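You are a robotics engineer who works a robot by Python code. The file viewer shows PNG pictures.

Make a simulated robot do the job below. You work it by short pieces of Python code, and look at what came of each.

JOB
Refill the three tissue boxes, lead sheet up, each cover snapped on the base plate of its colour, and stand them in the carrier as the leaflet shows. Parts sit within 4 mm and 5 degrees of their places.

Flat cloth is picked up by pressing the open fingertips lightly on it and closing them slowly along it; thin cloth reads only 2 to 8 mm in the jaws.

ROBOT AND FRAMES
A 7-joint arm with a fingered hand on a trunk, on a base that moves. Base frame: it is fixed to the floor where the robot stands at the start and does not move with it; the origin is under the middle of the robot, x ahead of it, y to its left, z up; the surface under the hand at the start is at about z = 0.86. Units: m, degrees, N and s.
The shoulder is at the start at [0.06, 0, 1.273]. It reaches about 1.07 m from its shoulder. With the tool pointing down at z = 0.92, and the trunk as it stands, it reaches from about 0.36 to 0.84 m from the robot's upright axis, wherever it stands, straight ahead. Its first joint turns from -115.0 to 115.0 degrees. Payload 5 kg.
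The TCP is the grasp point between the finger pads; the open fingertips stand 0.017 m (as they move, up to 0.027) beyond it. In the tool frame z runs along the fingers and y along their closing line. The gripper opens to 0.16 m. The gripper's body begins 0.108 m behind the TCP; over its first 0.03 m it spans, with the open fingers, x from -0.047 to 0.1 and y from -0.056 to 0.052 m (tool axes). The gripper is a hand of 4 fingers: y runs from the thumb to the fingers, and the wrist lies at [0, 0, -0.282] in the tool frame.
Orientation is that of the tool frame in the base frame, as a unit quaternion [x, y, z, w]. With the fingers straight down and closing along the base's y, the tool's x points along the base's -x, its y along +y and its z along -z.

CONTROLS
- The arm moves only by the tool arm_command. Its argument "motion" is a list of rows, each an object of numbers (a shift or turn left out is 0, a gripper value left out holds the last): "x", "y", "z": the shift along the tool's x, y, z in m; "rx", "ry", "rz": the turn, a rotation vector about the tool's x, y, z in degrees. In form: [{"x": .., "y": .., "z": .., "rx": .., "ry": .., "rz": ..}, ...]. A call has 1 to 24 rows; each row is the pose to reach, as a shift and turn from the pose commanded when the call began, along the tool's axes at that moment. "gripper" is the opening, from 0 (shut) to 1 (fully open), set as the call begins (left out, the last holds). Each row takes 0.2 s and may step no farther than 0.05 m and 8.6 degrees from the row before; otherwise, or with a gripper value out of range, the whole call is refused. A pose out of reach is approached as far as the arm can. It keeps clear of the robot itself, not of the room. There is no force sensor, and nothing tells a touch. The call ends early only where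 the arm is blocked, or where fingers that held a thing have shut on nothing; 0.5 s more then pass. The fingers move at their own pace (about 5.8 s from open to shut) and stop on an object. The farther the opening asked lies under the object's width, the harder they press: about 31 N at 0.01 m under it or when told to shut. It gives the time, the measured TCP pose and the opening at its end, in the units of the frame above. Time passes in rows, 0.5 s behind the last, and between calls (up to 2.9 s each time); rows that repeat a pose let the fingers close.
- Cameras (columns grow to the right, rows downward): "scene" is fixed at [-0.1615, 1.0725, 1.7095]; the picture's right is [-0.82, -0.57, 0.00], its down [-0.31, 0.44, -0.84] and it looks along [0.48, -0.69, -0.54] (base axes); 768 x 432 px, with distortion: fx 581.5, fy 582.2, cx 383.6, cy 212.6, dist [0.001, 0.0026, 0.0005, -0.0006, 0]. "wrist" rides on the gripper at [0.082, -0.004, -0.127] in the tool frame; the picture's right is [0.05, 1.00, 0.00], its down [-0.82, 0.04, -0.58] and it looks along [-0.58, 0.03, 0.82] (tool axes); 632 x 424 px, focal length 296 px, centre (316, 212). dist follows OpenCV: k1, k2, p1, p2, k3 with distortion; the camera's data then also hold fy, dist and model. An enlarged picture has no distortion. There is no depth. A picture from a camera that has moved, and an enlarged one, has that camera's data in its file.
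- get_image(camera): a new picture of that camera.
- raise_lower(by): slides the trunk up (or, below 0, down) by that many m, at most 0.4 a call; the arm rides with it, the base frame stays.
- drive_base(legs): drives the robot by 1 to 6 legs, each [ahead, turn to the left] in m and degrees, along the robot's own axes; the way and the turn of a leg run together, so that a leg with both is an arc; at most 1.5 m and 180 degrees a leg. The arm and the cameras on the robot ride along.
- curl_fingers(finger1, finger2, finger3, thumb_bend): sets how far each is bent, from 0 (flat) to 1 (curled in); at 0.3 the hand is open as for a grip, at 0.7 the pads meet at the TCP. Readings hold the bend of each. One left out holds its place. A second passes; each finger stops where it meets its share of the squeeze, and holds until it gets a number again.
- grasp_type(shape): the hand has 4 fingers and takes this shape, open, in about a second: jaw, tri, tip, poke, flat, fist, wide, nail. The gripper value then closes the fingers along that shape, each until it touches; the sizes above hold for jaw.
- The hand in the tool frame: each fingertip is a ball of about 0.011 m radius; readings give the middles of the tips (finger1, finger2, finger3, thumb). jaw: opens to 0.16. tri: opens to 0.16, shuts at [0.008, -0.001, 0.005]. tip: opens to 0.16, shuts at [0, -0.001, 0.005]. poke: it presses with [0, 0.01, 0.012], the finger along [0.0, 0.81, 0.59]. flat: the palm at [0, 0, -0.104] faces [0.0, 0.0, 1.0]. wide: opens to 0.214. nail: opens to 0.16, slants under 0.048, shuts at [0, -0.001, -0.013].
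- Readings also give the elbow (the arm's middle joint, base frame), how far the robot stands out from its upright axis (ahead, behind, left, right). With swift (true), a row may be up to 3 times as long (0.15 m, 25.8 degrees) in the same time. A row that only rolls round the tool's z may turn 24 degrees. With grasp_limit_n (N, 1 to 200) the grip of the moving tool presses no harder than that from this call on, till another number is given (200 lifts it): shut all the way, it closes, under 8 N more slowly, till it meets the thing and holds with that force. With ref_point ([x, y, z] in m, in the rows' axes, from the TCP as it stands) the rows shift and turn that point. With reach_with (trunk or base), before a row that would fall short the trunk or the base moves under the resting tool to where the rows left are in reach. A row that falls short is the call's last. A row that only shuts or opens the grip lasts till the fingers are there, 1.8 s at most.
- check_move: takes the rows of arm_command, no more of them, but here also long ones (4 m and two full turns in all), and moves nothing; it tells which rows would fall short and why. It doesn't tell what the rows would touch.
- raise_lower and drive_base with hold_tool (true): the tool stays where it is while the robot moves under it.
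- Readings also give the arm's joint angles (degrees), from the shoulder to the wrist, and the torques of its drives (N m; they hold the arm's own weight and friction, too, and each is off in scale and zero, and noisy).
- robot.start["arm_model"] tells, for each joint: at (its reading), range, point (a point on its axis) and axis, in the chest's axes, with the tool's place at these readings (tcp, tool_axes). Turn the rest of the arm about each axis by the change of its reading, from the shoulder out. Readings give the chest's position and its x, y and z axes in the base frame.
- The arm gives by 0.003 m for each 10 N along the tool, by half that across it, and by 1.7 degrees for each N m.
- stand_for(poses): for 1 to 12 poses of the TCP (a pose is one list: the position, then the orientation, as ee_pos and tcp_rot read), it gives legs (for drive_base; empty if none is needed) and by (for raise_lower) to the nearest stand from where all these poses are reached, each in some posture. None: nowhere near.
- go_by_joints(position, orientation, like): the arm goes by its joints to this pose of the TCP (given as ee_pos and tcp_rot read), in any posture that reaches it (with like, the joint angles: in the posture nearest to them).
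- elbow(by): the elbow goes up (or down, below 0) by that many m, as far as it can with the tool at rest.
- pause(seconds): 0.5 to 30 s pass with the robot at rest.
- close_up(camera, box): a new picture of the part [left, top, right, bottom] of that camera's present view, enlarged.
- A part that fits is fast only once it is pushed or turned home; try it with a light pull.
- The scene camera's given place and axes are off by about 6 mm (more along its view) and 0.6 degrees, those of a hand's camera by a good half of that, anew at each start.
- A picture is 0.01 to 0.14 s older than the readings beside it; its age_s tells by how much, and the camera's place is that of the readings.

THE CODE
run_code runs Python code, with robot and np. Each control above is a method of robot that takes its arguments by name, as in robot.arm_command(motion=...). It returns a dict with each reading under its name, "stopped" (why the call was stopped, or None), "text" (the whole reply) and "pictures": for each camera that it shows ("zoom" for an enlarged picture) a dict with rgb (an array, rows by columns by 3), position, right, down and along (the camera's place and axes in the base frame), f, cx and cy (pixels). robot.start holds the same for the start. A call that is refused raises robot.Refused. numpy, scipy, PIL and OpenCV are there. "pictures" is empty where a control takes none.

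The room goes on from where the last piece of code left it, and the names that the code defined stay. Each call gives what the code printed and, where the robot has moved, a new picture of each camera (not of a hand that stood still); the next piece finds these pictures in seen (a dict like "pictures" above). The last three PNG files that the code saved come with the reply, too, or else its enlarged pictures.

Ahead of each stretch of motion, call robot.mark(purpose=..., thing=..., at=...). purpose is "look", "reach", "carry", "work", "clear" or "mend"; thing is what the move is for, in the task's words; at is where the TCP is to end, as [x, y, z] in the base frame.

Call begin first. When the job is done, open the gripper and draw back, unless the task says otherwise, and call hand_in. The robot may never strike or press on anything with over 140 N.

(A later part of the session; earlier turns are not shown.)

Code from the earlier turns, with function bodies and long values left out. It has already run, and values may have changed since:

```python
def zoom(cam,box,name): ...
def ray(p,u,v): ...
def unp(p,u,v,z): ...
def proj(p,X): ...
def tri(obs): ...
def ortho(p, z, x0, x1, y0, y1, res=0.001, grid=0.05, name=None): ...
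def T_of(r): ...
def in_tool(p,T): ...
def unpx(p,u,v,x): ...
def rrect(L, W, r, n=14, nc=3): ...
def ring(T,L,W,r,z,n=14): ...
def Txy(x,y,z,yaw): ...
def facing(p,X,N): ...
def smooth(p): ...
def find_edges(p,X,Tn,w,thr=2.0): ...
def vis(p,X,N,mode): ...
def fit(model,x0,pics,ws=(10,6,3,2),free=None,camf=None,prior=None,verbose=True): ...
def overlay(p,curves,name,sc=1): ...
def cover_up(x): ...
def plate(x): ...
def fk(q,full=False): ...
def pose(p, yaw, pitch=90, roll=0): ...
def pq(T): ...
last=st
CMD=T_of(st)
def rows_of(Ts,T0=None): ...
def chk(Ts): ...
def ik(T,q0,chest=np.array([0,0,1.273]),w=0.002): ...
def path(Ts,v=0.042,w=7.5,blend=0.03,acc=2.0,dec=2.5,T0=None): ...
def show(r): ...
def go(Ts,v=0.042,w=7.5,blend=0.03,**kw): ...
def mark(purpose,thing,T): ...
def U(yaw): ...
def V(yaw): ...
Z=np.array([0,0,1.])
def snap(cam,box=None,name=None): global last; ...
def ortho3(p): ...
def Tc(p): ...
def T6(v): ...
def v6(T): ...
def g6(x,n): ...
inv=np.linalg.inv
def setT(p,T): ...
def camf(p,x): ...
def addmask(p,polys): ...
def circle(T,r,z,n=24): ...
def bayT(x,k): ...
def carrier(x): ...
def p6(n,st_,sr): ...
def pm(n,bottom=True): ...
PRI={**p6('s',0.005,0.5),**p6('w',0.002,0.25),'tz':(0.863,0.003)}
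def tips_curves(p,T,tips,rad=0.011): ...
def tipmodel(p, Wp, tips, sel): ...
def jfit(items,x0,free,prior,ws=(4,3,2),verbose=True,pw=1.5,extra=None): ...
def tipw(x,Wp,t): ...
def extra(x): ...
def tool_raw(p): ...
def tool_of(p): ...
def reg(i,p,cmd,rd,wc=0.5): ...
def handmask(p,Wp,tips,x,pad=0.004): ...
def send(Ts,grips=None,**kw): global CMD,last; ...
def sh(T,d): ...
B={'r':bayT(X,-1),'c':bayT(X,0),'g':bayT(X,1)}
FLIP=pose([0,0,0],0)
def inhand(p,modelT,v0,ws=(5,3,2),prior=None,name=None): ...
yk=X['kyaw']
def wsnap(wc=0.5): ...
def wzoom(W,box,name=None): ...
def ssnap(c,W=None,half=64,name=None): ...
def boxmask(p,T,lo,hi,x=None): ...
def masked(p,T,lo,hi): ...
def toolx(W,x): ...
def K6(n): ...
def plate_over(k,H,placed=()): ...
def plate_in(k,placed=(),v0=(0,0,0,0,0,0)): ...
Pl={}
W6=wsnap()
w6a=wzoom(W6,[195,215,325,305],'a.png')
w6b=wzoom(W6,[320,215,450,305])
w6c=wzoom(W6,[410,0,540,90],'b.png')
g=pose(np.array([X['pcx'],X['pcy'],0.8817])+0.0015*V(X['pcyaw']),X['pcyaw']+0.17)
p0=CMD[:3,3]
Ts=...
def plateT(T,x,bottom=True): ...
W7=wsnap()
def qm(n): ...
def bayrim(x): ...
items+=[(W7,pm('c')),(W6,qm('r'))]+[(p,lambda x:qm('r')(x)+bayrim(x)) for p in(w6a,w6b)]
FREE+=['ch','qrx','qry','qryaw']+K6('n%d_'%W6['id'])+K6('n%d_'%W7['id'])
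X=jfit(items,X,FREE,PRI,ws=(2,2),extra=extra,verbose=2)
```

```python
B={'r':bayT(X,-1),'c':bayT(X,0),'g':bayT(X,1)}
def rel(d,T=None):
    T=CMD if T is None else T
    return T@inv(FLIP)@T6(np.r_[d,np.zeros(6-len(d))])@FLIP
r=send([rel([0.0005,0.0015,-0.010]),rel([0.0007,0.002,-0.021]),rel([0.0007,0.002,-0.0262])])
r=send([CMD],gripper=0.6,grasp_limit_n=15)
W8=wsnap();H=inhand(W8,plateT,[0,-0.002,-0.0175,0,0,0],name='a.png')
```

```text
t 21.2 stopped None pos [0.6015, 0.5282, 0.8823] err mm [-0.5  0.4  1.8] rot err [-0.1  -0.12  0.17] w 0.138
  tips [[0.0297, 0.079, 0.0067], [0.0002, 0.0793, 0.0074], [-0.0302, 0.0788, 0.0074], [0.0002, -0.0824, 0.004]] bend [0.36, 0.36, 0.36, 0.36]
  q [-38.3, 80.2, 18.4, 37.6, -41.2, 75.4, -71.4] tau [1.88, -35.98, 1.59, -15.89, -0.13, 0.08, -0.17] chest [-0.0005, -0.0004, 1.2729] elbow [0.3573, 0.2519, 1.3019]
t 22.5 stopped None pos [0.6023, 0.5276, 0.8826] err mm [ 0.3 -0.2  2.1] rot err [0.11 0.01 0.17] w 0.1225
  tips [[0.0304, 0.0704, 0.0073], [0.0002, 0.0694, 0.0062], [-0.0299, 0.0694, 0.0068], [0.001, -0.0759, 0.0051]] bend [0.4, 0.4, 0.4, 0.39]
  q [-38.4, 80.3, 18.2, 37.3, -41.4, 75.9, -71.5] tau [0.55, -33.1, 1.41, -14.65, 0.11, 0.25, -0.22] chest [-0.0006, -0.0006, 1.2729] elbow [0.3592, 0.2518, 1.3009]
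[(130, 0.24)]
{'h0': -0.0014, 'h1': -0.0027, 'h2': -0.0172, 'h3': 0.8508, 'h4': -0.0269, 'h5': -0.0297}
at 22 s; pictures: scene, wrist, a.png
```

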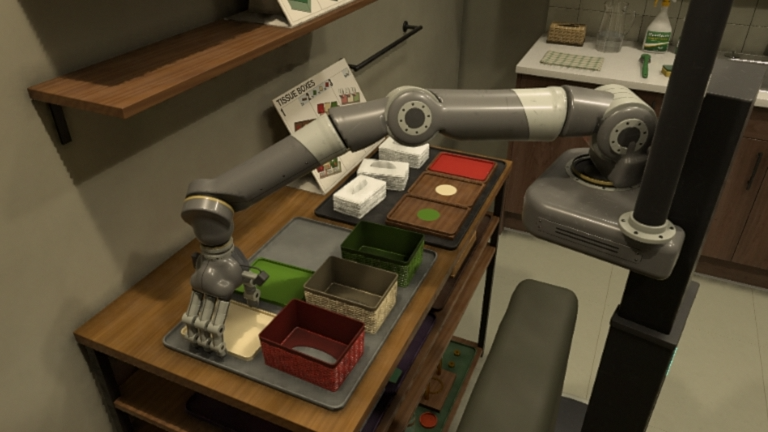

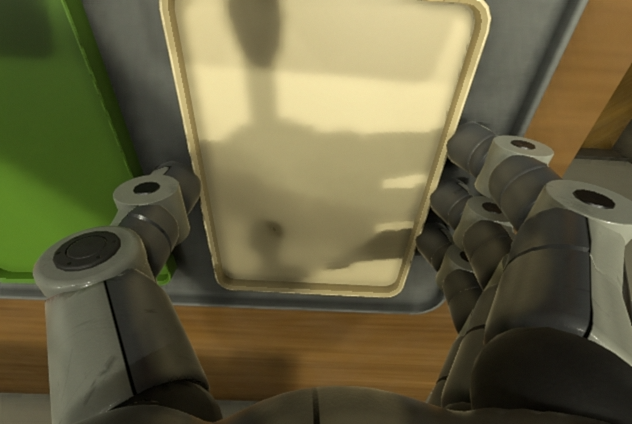

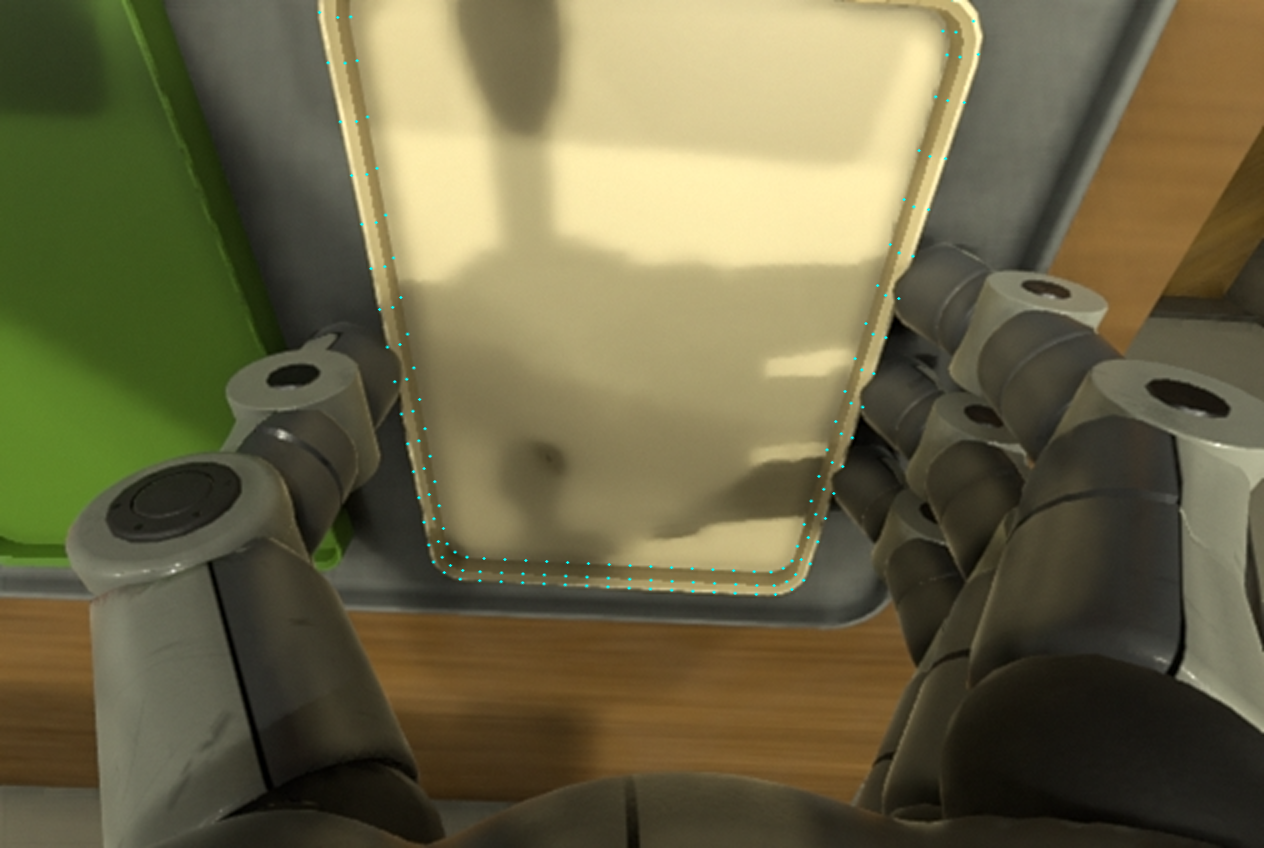

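```python
yk=X['kyaw']+0.17
def carry_plate(k,H):
    tgt=B[k]@inv(H);p0=CMD[:3,3];y0=v6(CMD@inv(FLIP))[5]
    mark('carry',{'c':'cream','g':'green'}[k]+' base plate',sh(tgt,0.007*Z))
    T1=sh(CMD,0.006*Z)
    Ts=[T1]+path([pose([p0[0],p0[1],0.995],y0),pose([tgt[0,3]+0.01,tgt[1,3]+0.03,0.99],yk),pose([tgt[0,3],tgt[1,3],0.915],yk)],v=0.048,acc=2,dec=2,T0=T1)
    print(len(Ts));return send(Ts)
r=carry_plate('c',H)
Tp,W9m=plate_over('c',H,['r'])
```

```text
22
t 27.4 stopped None pos [0.5193, -0.2107, 0.9157] err mm [-1.1 -0.5  0.7] rot err [0.09 0.24 0.21] w 0.1219
  tips [[0.0304, 0.0704, 0.0073], [0.0002, 0.0694, 0.0062], [-0.0299, 0.0694, 0.0068], [0.001, -0.0759, 0.0051]] bend [0.4, 0.4, 0.4, 0.39]
  q [38.8, 44.5, 17.2, 110.1, -34.2, 33.9, -113.3] tau [1.42, -25.65, 2.39, -10.29, -0.44, 0.11, -0.16] chest [-0.0, 0.0006, 1.2721] elbow [0.299, -0.1785, 1.5201]
[(124, 0.24), (81, 0.23), (22, 0.48)]
{'h0': -0.0002, 'h1': 0.0002, 'h2': -0.0003, 'h3': 0.0644, 'h4': -0.061, 'h5': 0.0306, 'n9_0': 0.0008, 'n9_1': 0.0001, 'n9_2': 0.0006, 'n9_3': 0.0081, 'n9_4': 0.0049, 'n9_5': -0.0068}
plate in bay [-0.001   0.0004  0.0183  0.7208  0.1922 -0.0777]
in hand [-0.0016 -0.0025 -0.0176  0.9152 -0.0881  0.0004]
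at 27 s; pictures: scene, wrist, a.png, b.png
```

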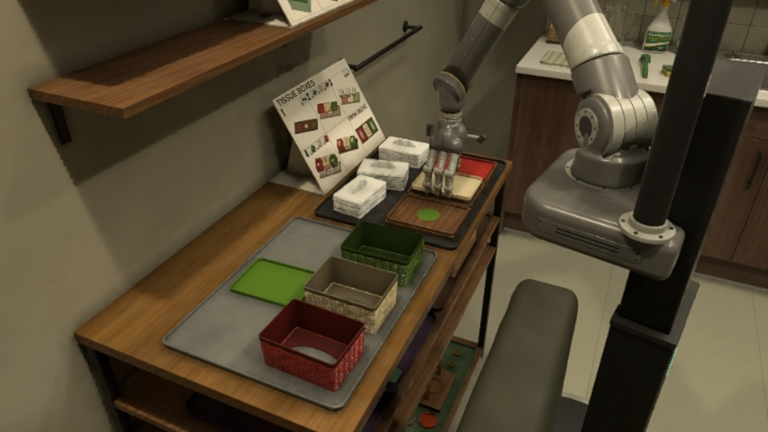

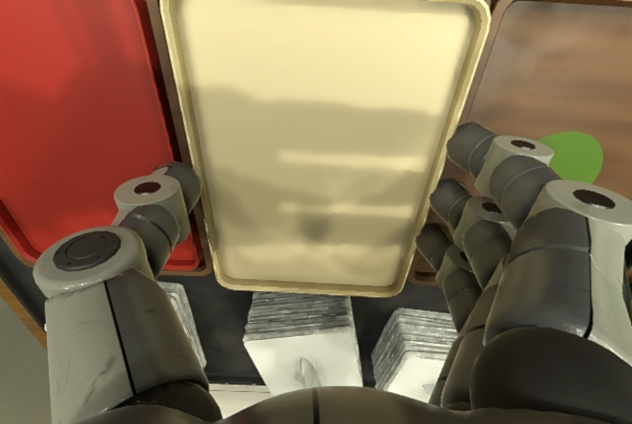

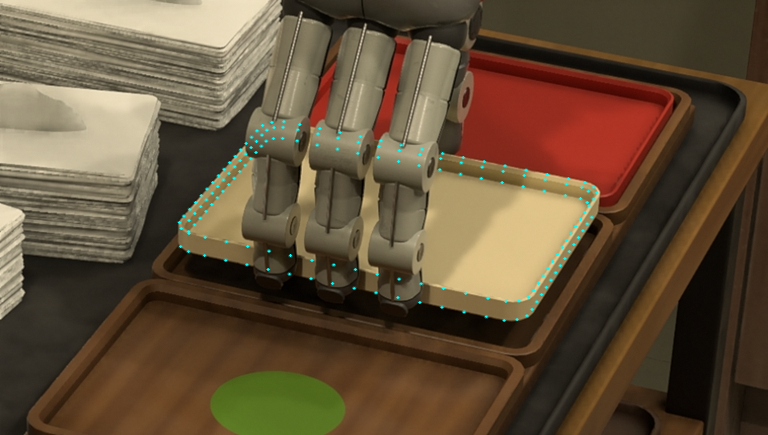

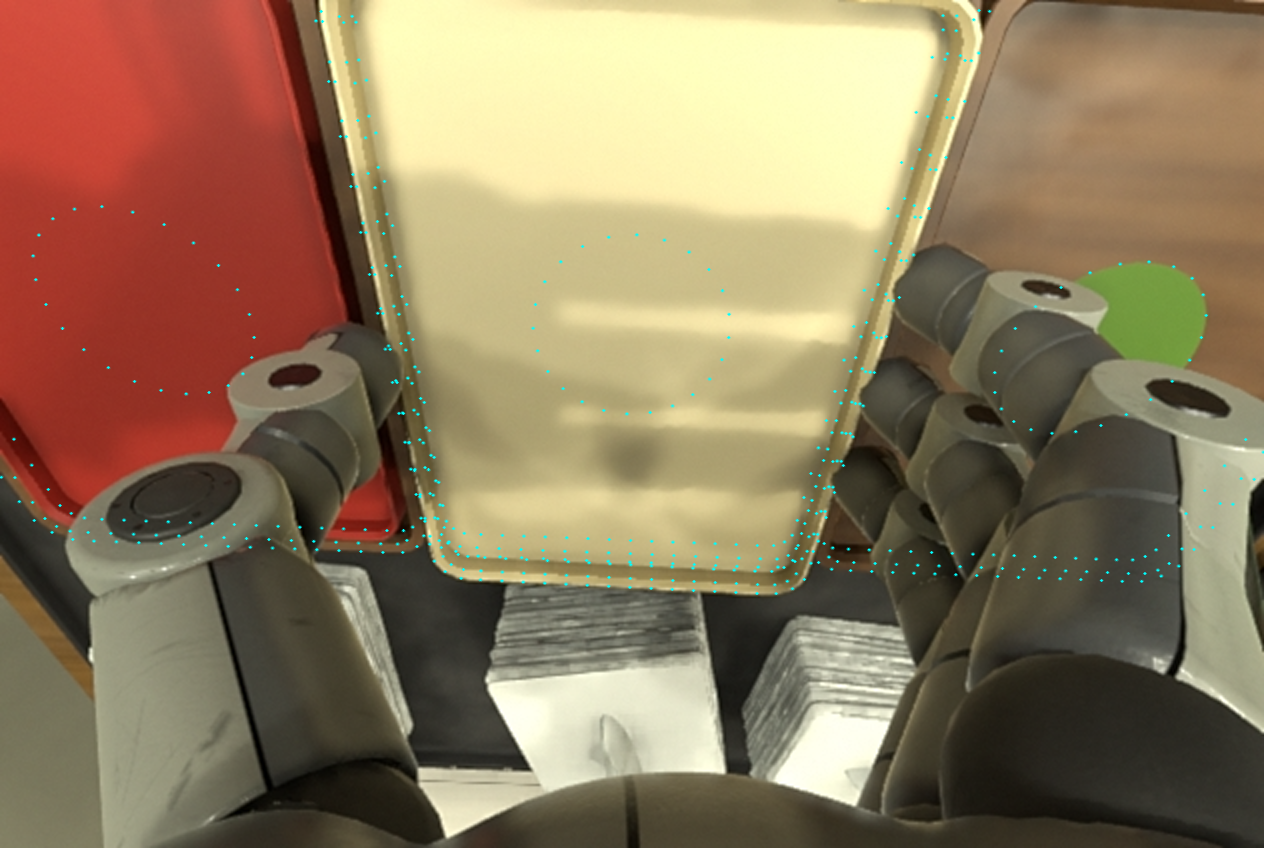

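```python
r=send([rel([0.0006,-0.0002,-0.005]),rel([0.001,-0.0004,-0.0098])])
mark('clear','cream base plate',CMD)
r=send([CMD],gripper=0.835)
Pl['c']=plate_in('c')
```

```text
t 28.5 stopped None pos [0.5209, -0.2111, 0.9054] err mm [-0.6 -0.7  0.2] rot err [-0.    0.   -0.01] w 0.1209
  tips [[0.0304, 0.0704, 0.0073], [0.0002, 0.0694, 0.0062], [-0.0299, 0.0694, 0.0068], [0.0008, -0.0763, 0.0042]] bend [0.4, 0.4, 0.4, 0.39]
  q [38.6, 45.7, 16.9, 109.7, -34.5, 32.8, -112.9] tau [1.67, -23.68, 2.54, -9.09, -0.04, 0.1, -0.23] chest [-0.0002, 0.0006, 1.2722] elbow [0.3013, -0.1837, 1.5153]
t 29.6 stopped None pos [0.5214, -0.2105, 0.9043] err mm [-0.1 -0.1 -0.9] rot err [-0.22 -0.14 -0.24] w 0.133
  tips [[0.0301, 0.0771, 0.0067], [-0.0001, 0.0763, 0.007], [-0.0298, 0.0771, 0.0071], [0.0, -0.0799, 0.004]] bend [0.37, 0.37, 0.37, 0.37]
  q [38.8, 45.8, 17.1, 109.6, -34.4, 33.0, -113.3] tau [2.03, -25.24, 1.79, -9.24, -0.39, 0.15, -0.05] chest [-0.0, 0.0005, 1.2721] elbow [0.3023, -0.1777, 1.5161]
[(148, 0.31), (73, 0.27)]
{'h0': -0.0001, 'h1': -0.0003, 'h2': 0.0012, 'h3': 0.0277, 'h4': -0.8453, 'h5': 0.2374}
at 30 s; pictures: scene, wrist, a.png, b.png
```

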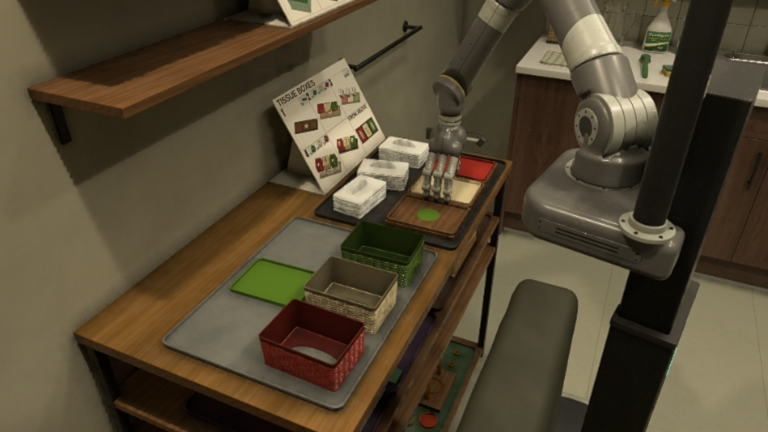

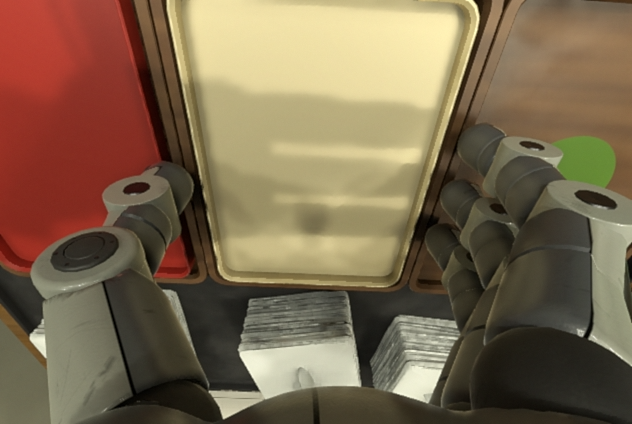

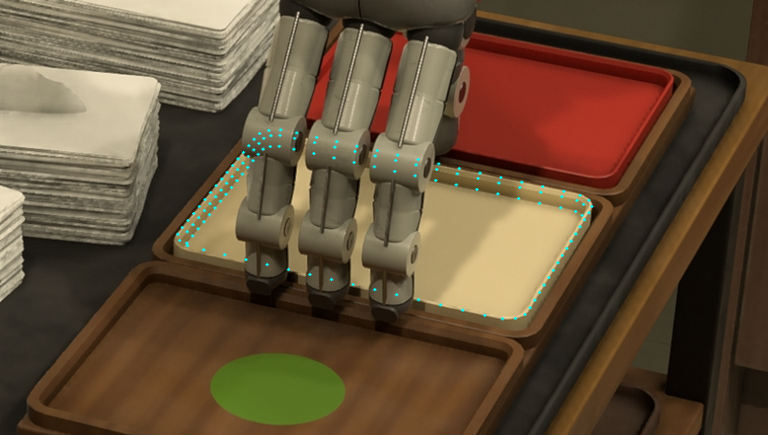

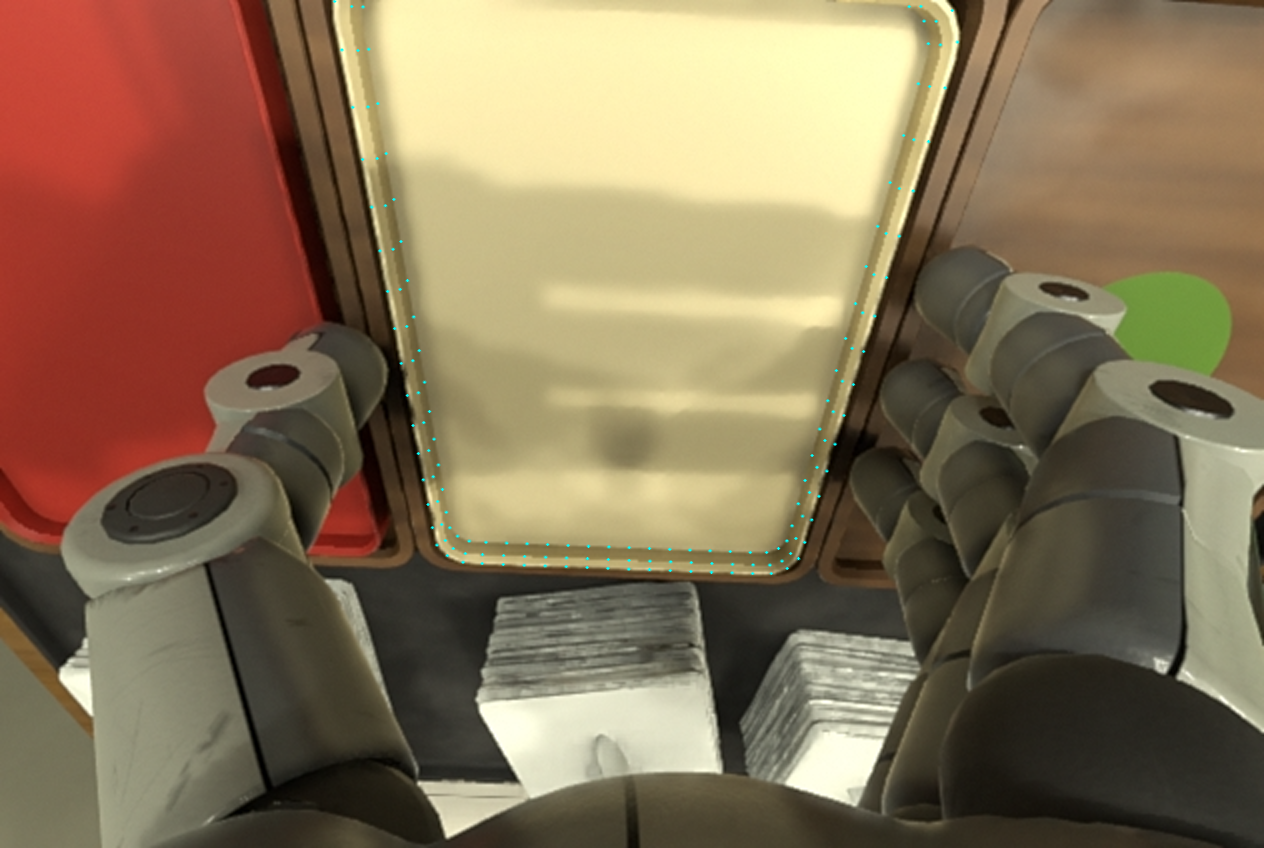

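```python
g=pose(np.array([X['pgx'],X['pgy'],0.8813])+0.002*V(X['pgyaw']),X['pgyaw']+0.17)
mark('reach','green base plate',g)
p0=CMD[:3,3]
Ts=path([pose([p0[0]+0.003,p0[1]+0.008,0.985],yk),pose([0.615,0.1,0.995],yk),sh(g,0.10*Z-0.02*V(10)),sh(g,0.004*Z)],v=0.048,acc=1.5,dec=2.5)+[g];print(len(Ts))
r=send(Ts,gripper=0.89)
W=wsnap();H=inhand(W,plateT,[0,-0.002,-0.017,0,0,0],name='a.png')
ssnap((B['r'][:3,3]+B['c'][:3,3])/2,name='b.png');
```

```text
19
t 33.9 stopped None pos [0.6327, 0.3684, 0.8861] err mm [ 0.8 -0.   4.8] rot err [ 0.62 -0.39  0.33] w 0.1437
  tips [[0.0302, 0.0822, 0.0073], [-0.0003, 0.082, 0.0068], [-0.0302, 0.0826, 0.0071], [-0.0002, -0.0869, 0.0029]] bend [0.34, 0.34, 0.34, 0.34]
  q [-22.2, 65.9, 19.2, 68.7, -39.8, 57.5, -71.3] tau [1.08, -28.9, 3.53, -11.16, 0.13, -0.25, -0.1] chest [-0.0004, 0.0004, 1.2722] elbow [0.3968, 0.1511, 1.3949]
[(55, 0.55)]
{'h0': -0.0062, 'h1': -0.0036, 'h2': -0.012, 'h3': 1.991, 'h4': 0.0684, 'h5': 0.1391}
at 34 s; pictures: scene, wrist, a.png, b.png
```

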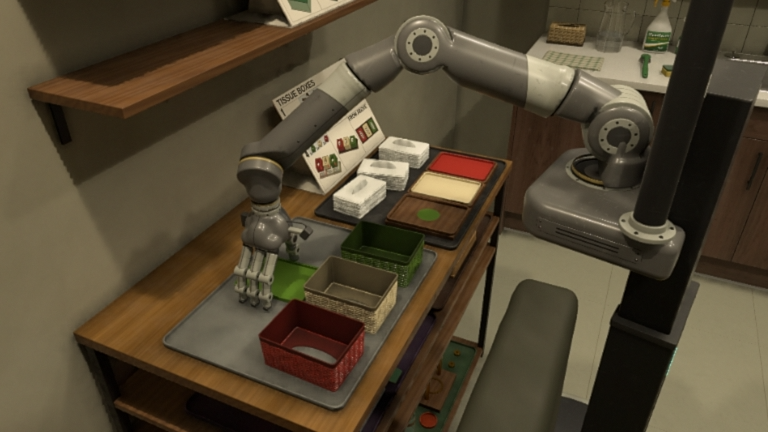

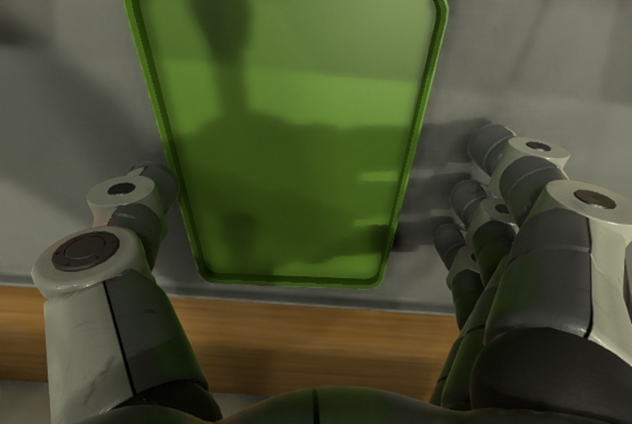

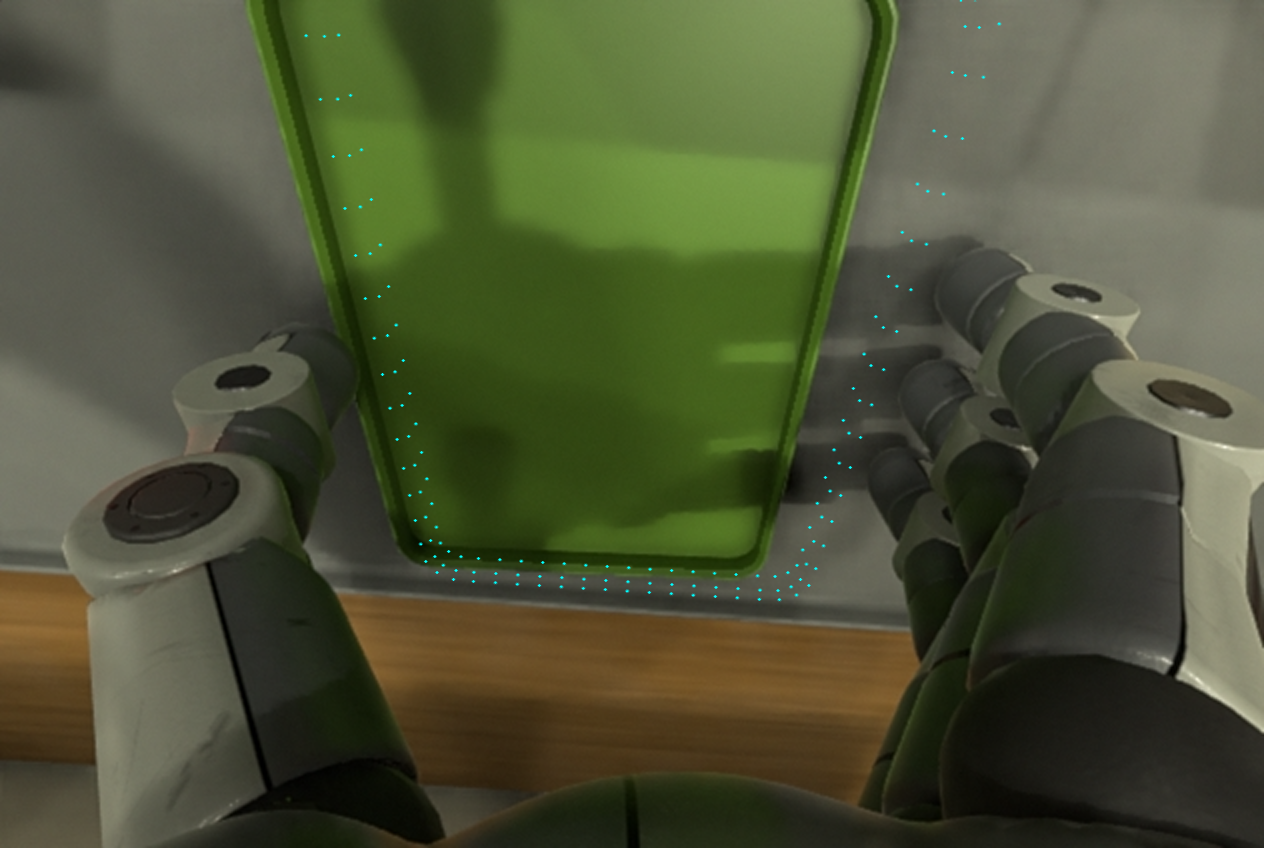

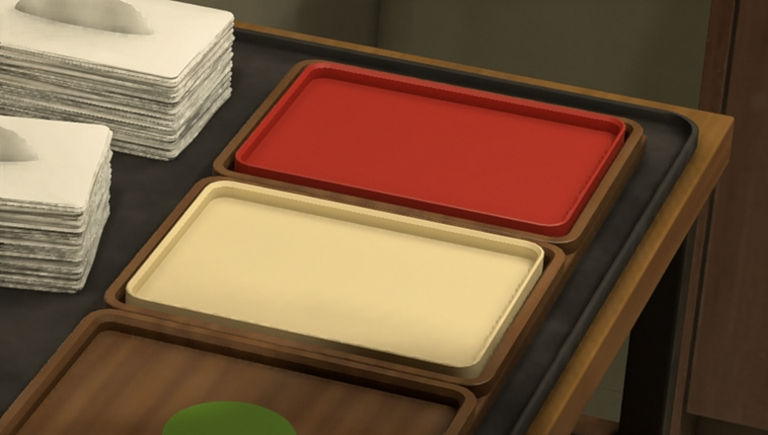

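```python
W=wsnap(0);s=ssnap([0.632,0.366,0.89],W)
H=inhand(W,plateT,[0,-0.0155,-0.021,0,0,0],ws=(8,5,3,2),name='a.png')
Tg=tool_of(W)@H;print(v6(Tg),X['pgx'],X['pgy'],X['pgyaw'])
q=camf(s,X);overlay(q,plateT(Tg,X)+tips_curves(q,tool_of(W),W['tips']),'b.png')
overlay(camf(W8,X),pm('g')(X),'c.png')
print(last['robot x, y, heading']);print(np.array([T[:3,3] for T in Ts[-7:]]))
```

```text
[(132, 0.25)]
{'h0': -0.002, 'h1': -0.0159, 'h2': -0.0241, 'h3': 0.3264, 'h4': -1.1105, 'h5': 0.2225}
[ 0.6355  0.3516  0.8619 -0.3999 -1.4884 12.8811] 0.6323379835613996 0.36647222659376427 12.784792131311963
[0.0002, 0.0027, 0.1]
[[0.629  0.2713 0.9856]
 [0.6327 0.3162 0.9828]
 [0.6346 0.3493 0.9664]
 [0.6333 0.3604 0.9244]
 [0.6323 0.3662 0.896 ]
 [0.6319 0.3684 0.8853]
 [0.6319 0.3684 0.8813]]
at 34 s; pictures: a.png, b.png, c.png
```

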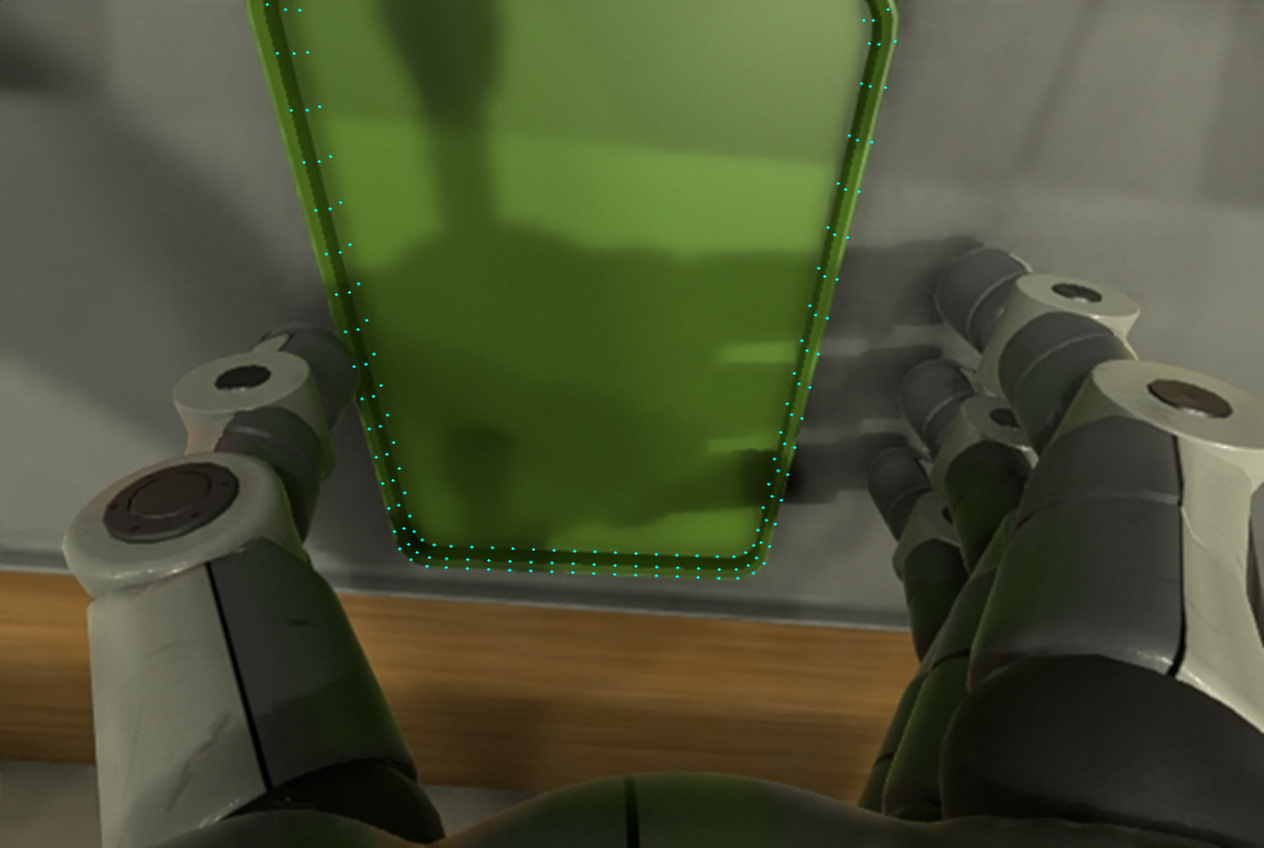

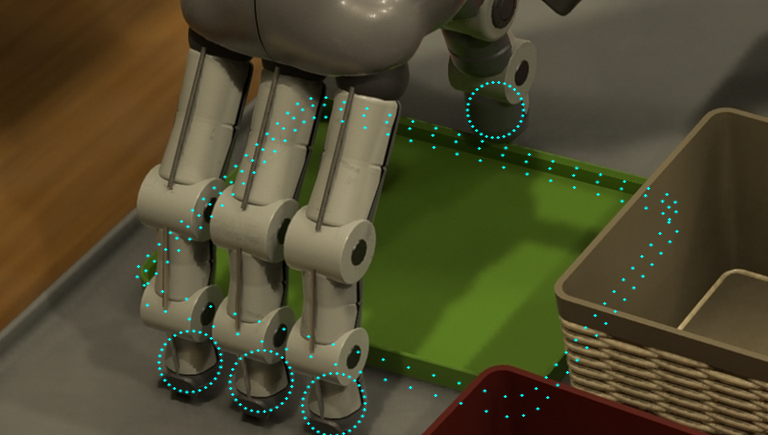

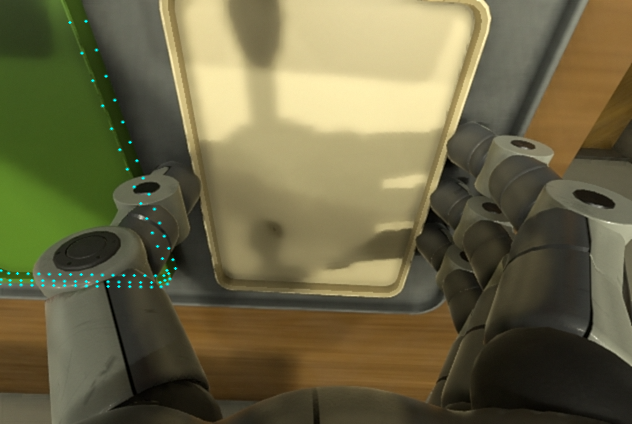

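```python
g=rel([-0.001,-0.0135,0.0])
mark('mend','green base plate',g)
r=send([rel([0,0,0.009]),rel([0,-0.005,0.012]),rel([-0.001,-0.0125,0.011]),rel([-0.001,-0.0135,0.005]),g])
W=wsnap();H=inhand(W,plateT,[0,-0.002,-0.017,0,0,0],name='a.png',prior={'h3':(0,0.02),'h4':(0,0.02)})
```

```text
t 35.5 stopped None pos [0.6336, 0.3557, 0.8831] err mm [-0.3  0.7  1.8] rot err [-0.19 -0.37  0.21] w 0.143
  tips [[0.0302, 0.0822, 0.0073], [-0.0003, 0.082, 0.0068], [-0.0302, 0.0826, 0.0071], [0.0, -0.0851, 0.0043]] bend [0.34, 0.34, 0.34, 0.34]
  q [-20.2, 65.3, 19.7, 70.7, -39.1, 55.7, -72.1] tau [1.96, -32.23, 3.03, -13.69, -0.14, 0.12, -0.1] chest [0.0001, 0.0007, 1.2721] elbow [0.3985, 0.1381, 1.4012]
[(122, 0.23)]
{'h0': -0.0051, 'h1': -0.0018, 'h2': -0.0151, 'h3': 0.0001, 'h4': 0.0004, 'h5': 0.4996}
at 36 s; pictures: scene, wrist, a.png
```

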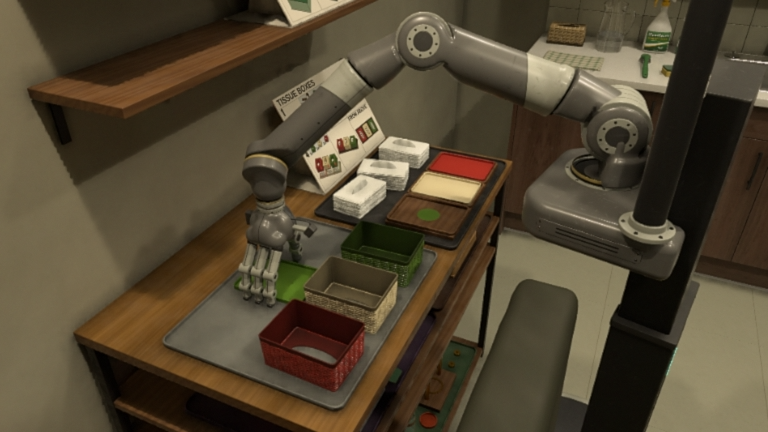

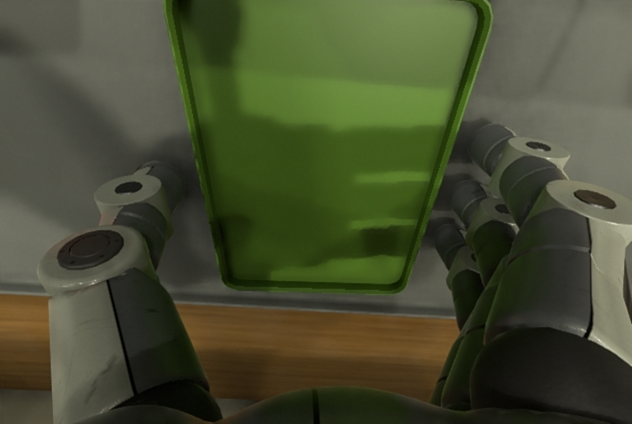

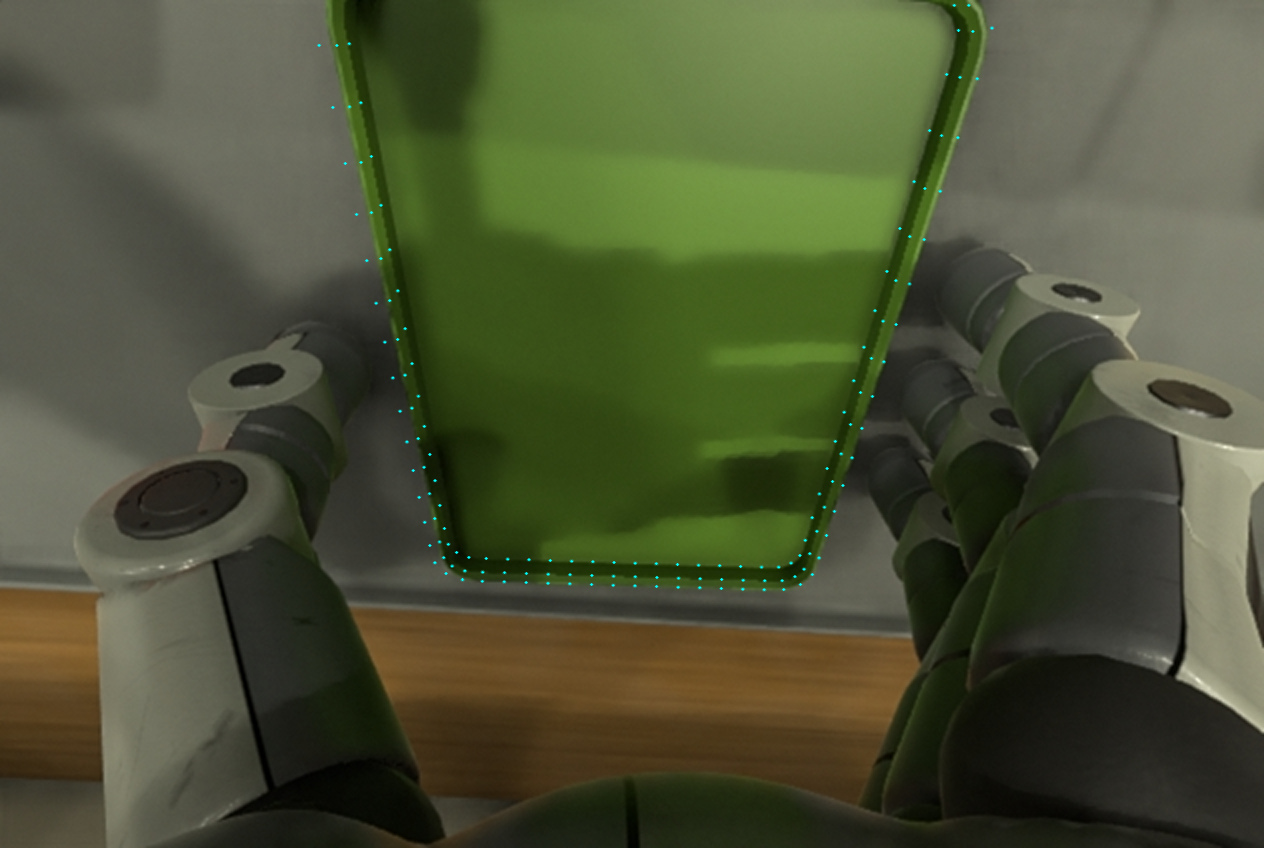

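```python
mark('reach','green base plate',CMD)
r=send([CMD],gripper=0.6,grasp_limit_n=15)
from scipy.optimize import differential_evolution
_gr={}
def grads(p):
    k=id(p['rgb'])
    if k not in _gr:
        im=smooth(p);_gr[k]=np.concatenate([np.gradient(im,axis=1),np.gradient(im,axis=0)],2)
    return _gr[k]
def score(items,x):
    tot=0;cache={}
    for p,model in items:
        if id(model) not in cache:cache[id(model)]=model(x)
        q=camf(p,x);cur=cache[id(model)]
        vv=np.concatenate([vis(q,c[0],c[1],c[3]) for c in cur]);Xp=np.concatenate([c[0] for c in cur])[vv];Tn=np.concatenate([c[2] for c in cur])[vv]
        uv=proj(q,Xp);t=proj(q,Xp+Tn*1e-3)-uv;t/=np.linalg.norm(t,axis=1)[:,None]+1e-12
        Hh,Ww=p['rgb'].shape[:2];ok=(uv[:,0]>1)&(uv[:,0]<Ww-2)&(uv[:,1]>1)&(uv[:,1]<Hh-2);i=uv[ok].astype(int);t=t[ok]
        G=grads(p)[i[:,1],i[:,0]];g=np.linalg.norm(-G[:,:3]*t[:,1:2]+G[:,3:]*t[:,:1],axis=1)
        if 'mask' in p:g=g[p['mask'][i[:,1],i[:,0]]==0]
        tot+=(g/(g+6)).sum()
    return tot
def coarse(items,x,rng,it=25,seed=0):
    ks=list(rng);x=dict(x)
    for k in ks:x.setdefault(k,0.)
    s=differential_evolution(lambda v:-score(items,{**x,**dict(zip(ks,v))}),[(x[k]-rng[k],x[k]+rng[k]) for k in ks],maxiter=it,popsize=12,seed=seed,polish=False,tol=1e-4,x0=[x[k] for k in ks])
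    x.update(zip(ks,s.x));return x
def inhand(p,modelT,v0,ws=(2,2),prior=None,name=None,rng=None):
    T=tool_of(p)
    m=lambda x:modelT(T@inv(FLIP)@T6(g6(x,'h')),x)
    x={**X,**{'h%d'%i:v0[i] for i in range(6)}}
    x=coarse([(p,m)],x,rng or dict(h0=.005,h1=.004,h2=.003,h5=1))
    x=jfit([(p,m)],x,['h%d'%i for i in range(6)],prior or {},ws=ws)
    if name:overlay(camf(p,x),m(x),name,1.5)
    return inv(FLIP)@T6(g6(x,'h'))
W=wsnap();H=inhand(W,plateT,[-0.002,-0.002,-0.0175,0.8,0,0],name='a.png')
```

```text
t 36.8 stopped None pos [0.6335, 0.3561, 0.8835] err mm [-0.4  1.1  2.2] rot err [-0.09 -0.24  0.21] w 0.1207
  tips [[0.0298, 0.0694, 0.0062], [-0.0006, 0.0694, 0.0057], [-0.0298, 0.0706, 0.0069], [-0.0005, -0.0781, 0.005]] bend [0.41, 0.41, 0.4, 0.39]
  q [-20.4, 65.3, 19.6, 70.6, -39.2, 55.9, -72.0] tau [1.86, -31.28, 3.19, -12.93, -0.19, 0.02, -0.14] chest [0.0001, 0.0008, 1.2721] elbow [0.401, 0.1424, 1.3969]
[(132, 0.24)]
{'h0': -0.0011, 'h1': -0.0037, 'h2': -0.0183, 'h3': 0.351, 'h4': 0.4618, 'h5': 0.4344}
at 37 s; pictures: scene, wrist, a.png
```

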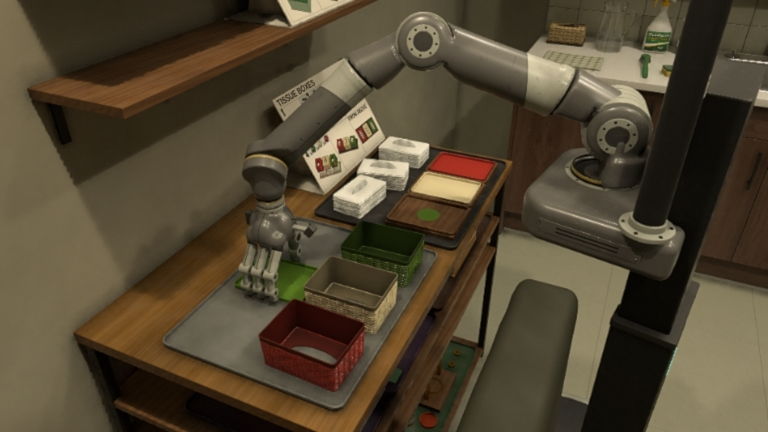

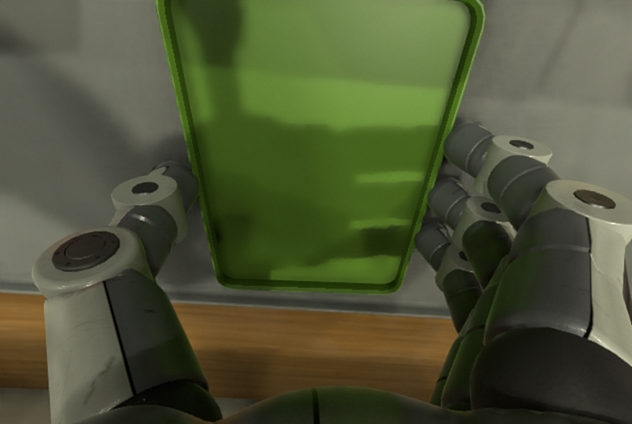

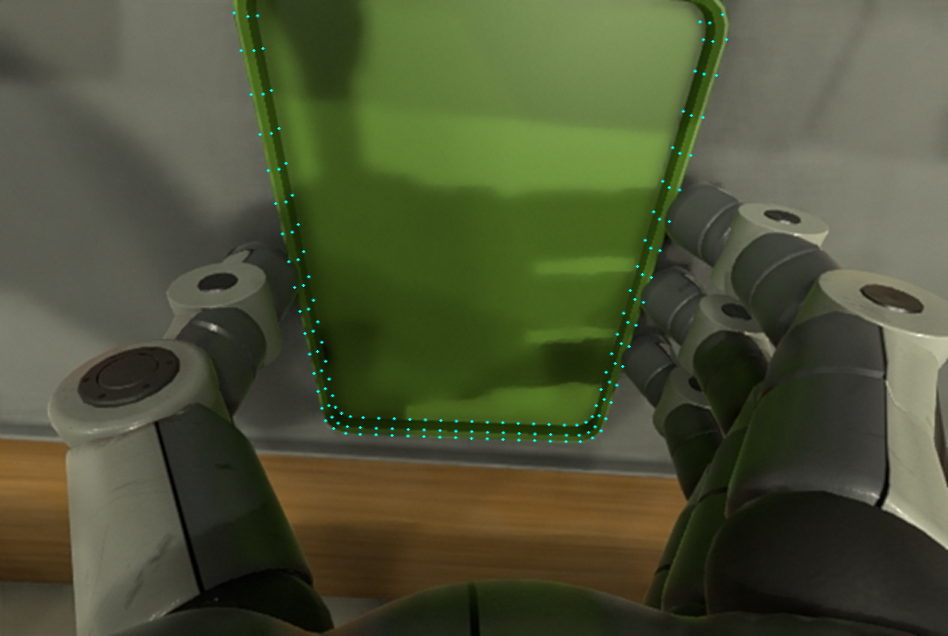

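```python
def plate_over(k,H,placed=()):
    W=wsnap();s=ssnap(B[k][:3,3]+0.02*Z,W);T=tool_of(W)@H
    m=lambda x:plateT(toolx(W,x)@H@T6(g6(x,'h')),x)
    x=coarse([(W,m)],X,dict(h0=.003,h1=.002,h2=.003,h3=1,h4=1,h5=1))
    x=jfit([(W,m),(s,m)],x,K6('h')+K6('n%d_'%W['id']),PRI,ws=(3,2,2),verbose=2)
    overlay(camf(s,x),m(x),'a.png');overlay(camf(W,x),m(x)+carrier(x),'b.png',1.5)
    Tp=toolx(W,x)@H@T6(g6(x,'h'));print('plate in bay',v6(inv(B[k])@Tp));print('in hand',v6(FLIP@H@T6(g6(x,'h'))))
    return Tp
tgt=B['g']@inv(H);p0=CMD[:3,3]
mark('carry','green base plate',sh(tgt,0.007*Z))
T1=sh(CMD,0.007*Z)
Ts=[T1]+path([pose([p0[0],p0[1],0.995],12.5),pose([tgt[0,3]+0.005,tgt[1,3]+0.015,0.995],yk-0.4),pose([tgt[0,3],tgt[1,3],0.918],yk-0.4)],v=0.042,acc=2,dec=3,T0=T1)
r=send(Ts)
Tp=plate_over('g',H)
```

```text
t 40.8 stopped None pos [0.4916, -0.0654, 0.9188] err mm [-0.5  0.5  0.8] rot err [-0.01  0.11 -0.3 ] w 0.1201
  tips [[0.0298, 0.0694, 0.0062], [-0.0006, 0.0694, 0.0057], [-0.0303, 0.0694, 0.0074], [-0.0006, -0.0759, 0.0059]] bend [0.41, 0.41, 0.41, 0.39]
  q [23.1, 38.7, 16.1, 122.8, -33.8, 25.5, -92.1] tau [0.94, -22.81, 1.98, -7.49, -0.24, 0.15, -0.08] chest [0.0002, 0.0006, 1.2721] elbow [0.3138, -0.0966, 1.5532]
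[(123, 0.27), (61, 0.25)]
{'h0': 0.0016, 'h1': 0.0004, 'h2': -0.0013, 'h3': 0.0827, 'h4': 0.2349, 'h5': -0.1813, 'n15_0': -0.0008, 'n15_1': -0.0, 'n15_2': -0.0006, 'n15_3': 0.0007, 'n15_4': -0.0057, 'n15_5': 0.0022}
plate in bay [0.0022 0.0003 0.0208 0.4232 0.8081 0.2032]
in hand [ 0.0004 -0.0033 -0.0196  0.4321  0.6976  0.2535]
at 41 s; pictures: scene, wrist, a.png, b.png
```

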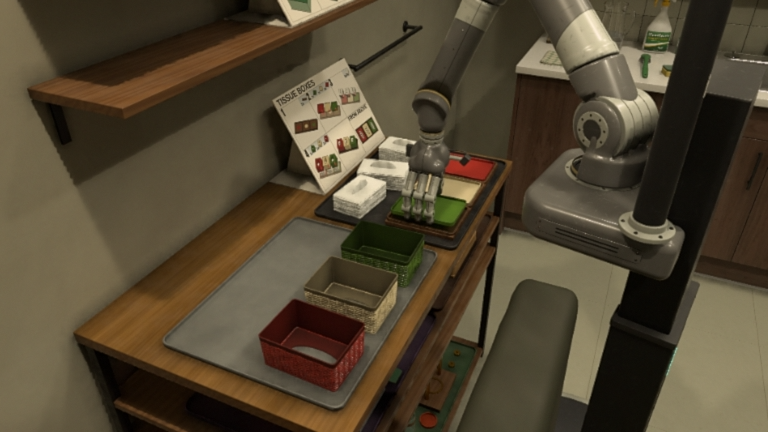

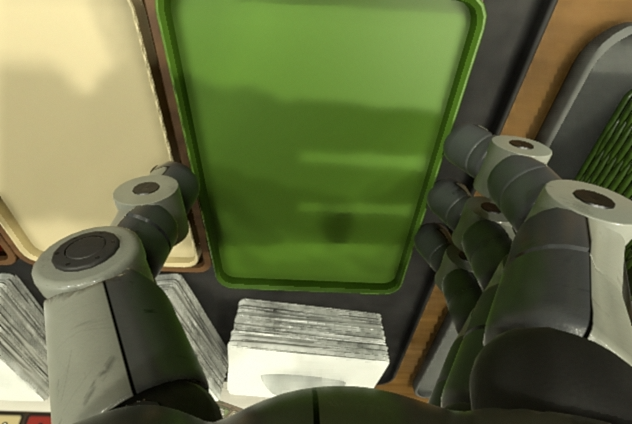

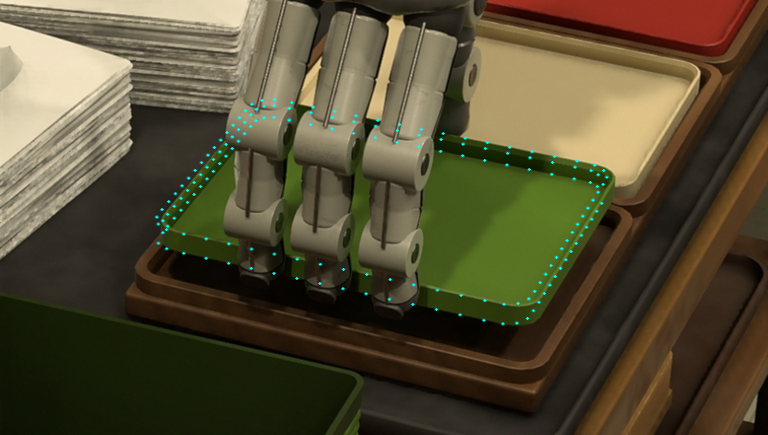

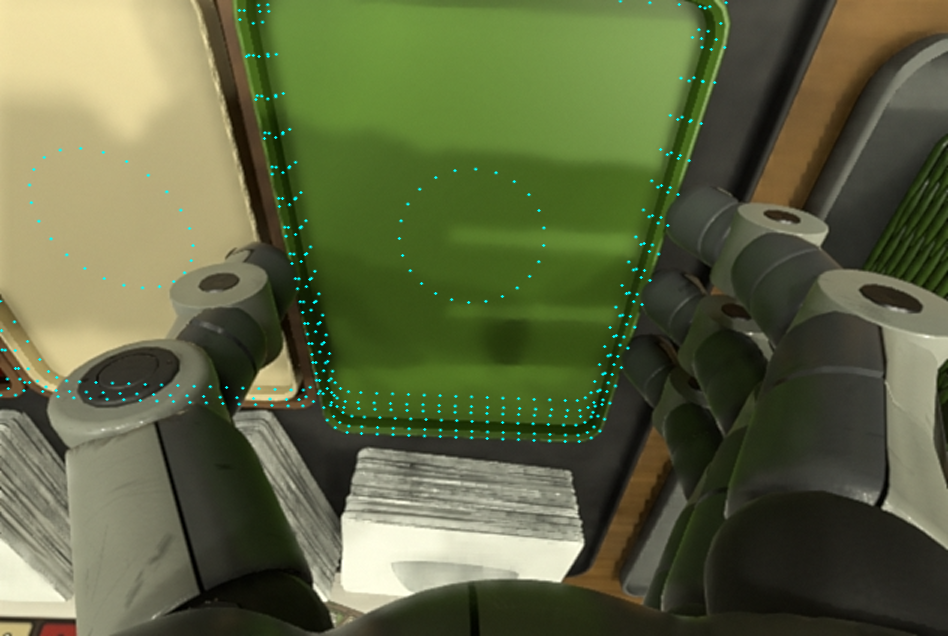

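```python
def plate_over(k,H,placed=()):
    W=wsnap();s=ssnap(B[k][:3,3]+0.02*Z,W);T=tool_of(W)@H
    m=lambda x:plateT(toolx(W,x)@H@T6(g6(x,'h')),x)
    x=coarse([(W,m),(s,m),(s,m)],X,dict(h0=.003,h1=.002,h2=.003,h3=1,h4=1.5,h5=1),it=50)
    x=jfit([(W,m),(s,m)],x,K6('h')+K6('n%d_'%W['id']),PRI,ws=(3,2,2),verbose=2)
    overlay(camf(s,x),m(x),'a.png')
    Tp=toolx(W,x)@H@T6(g6(x,'h'));print('plate in bay',v6(inv(B[k])@Tp));print('in hand',v6(FLIP@H@T6(g6(x,'h'))))
    return Tp
Tp=plate_over('g',H)
```

```text
[(112, 0.31), (90, 0.33)]
{'h0': -0.0015, 'h1': -0.0004, 'h2': -0.0004, 'h3': 0.3609, 'h4': -0.8977, 'h5': 0.1645, 'n16_0': -0.0003, 'n16_1': 0.0001, 'n16_2': -0.0003, 'n16_3': 0.0017, 'n16_4': -0.0088, 'n16_5': 0.007}
plate in bay [-0.0013 -0.0003  0.0215  0.7058 -0.3277  0.5395]
in hand [-0.0026 -0.0041 -0.0187  0.716  -0.435   0.5947]
at 41 s; pictures: a.png
```

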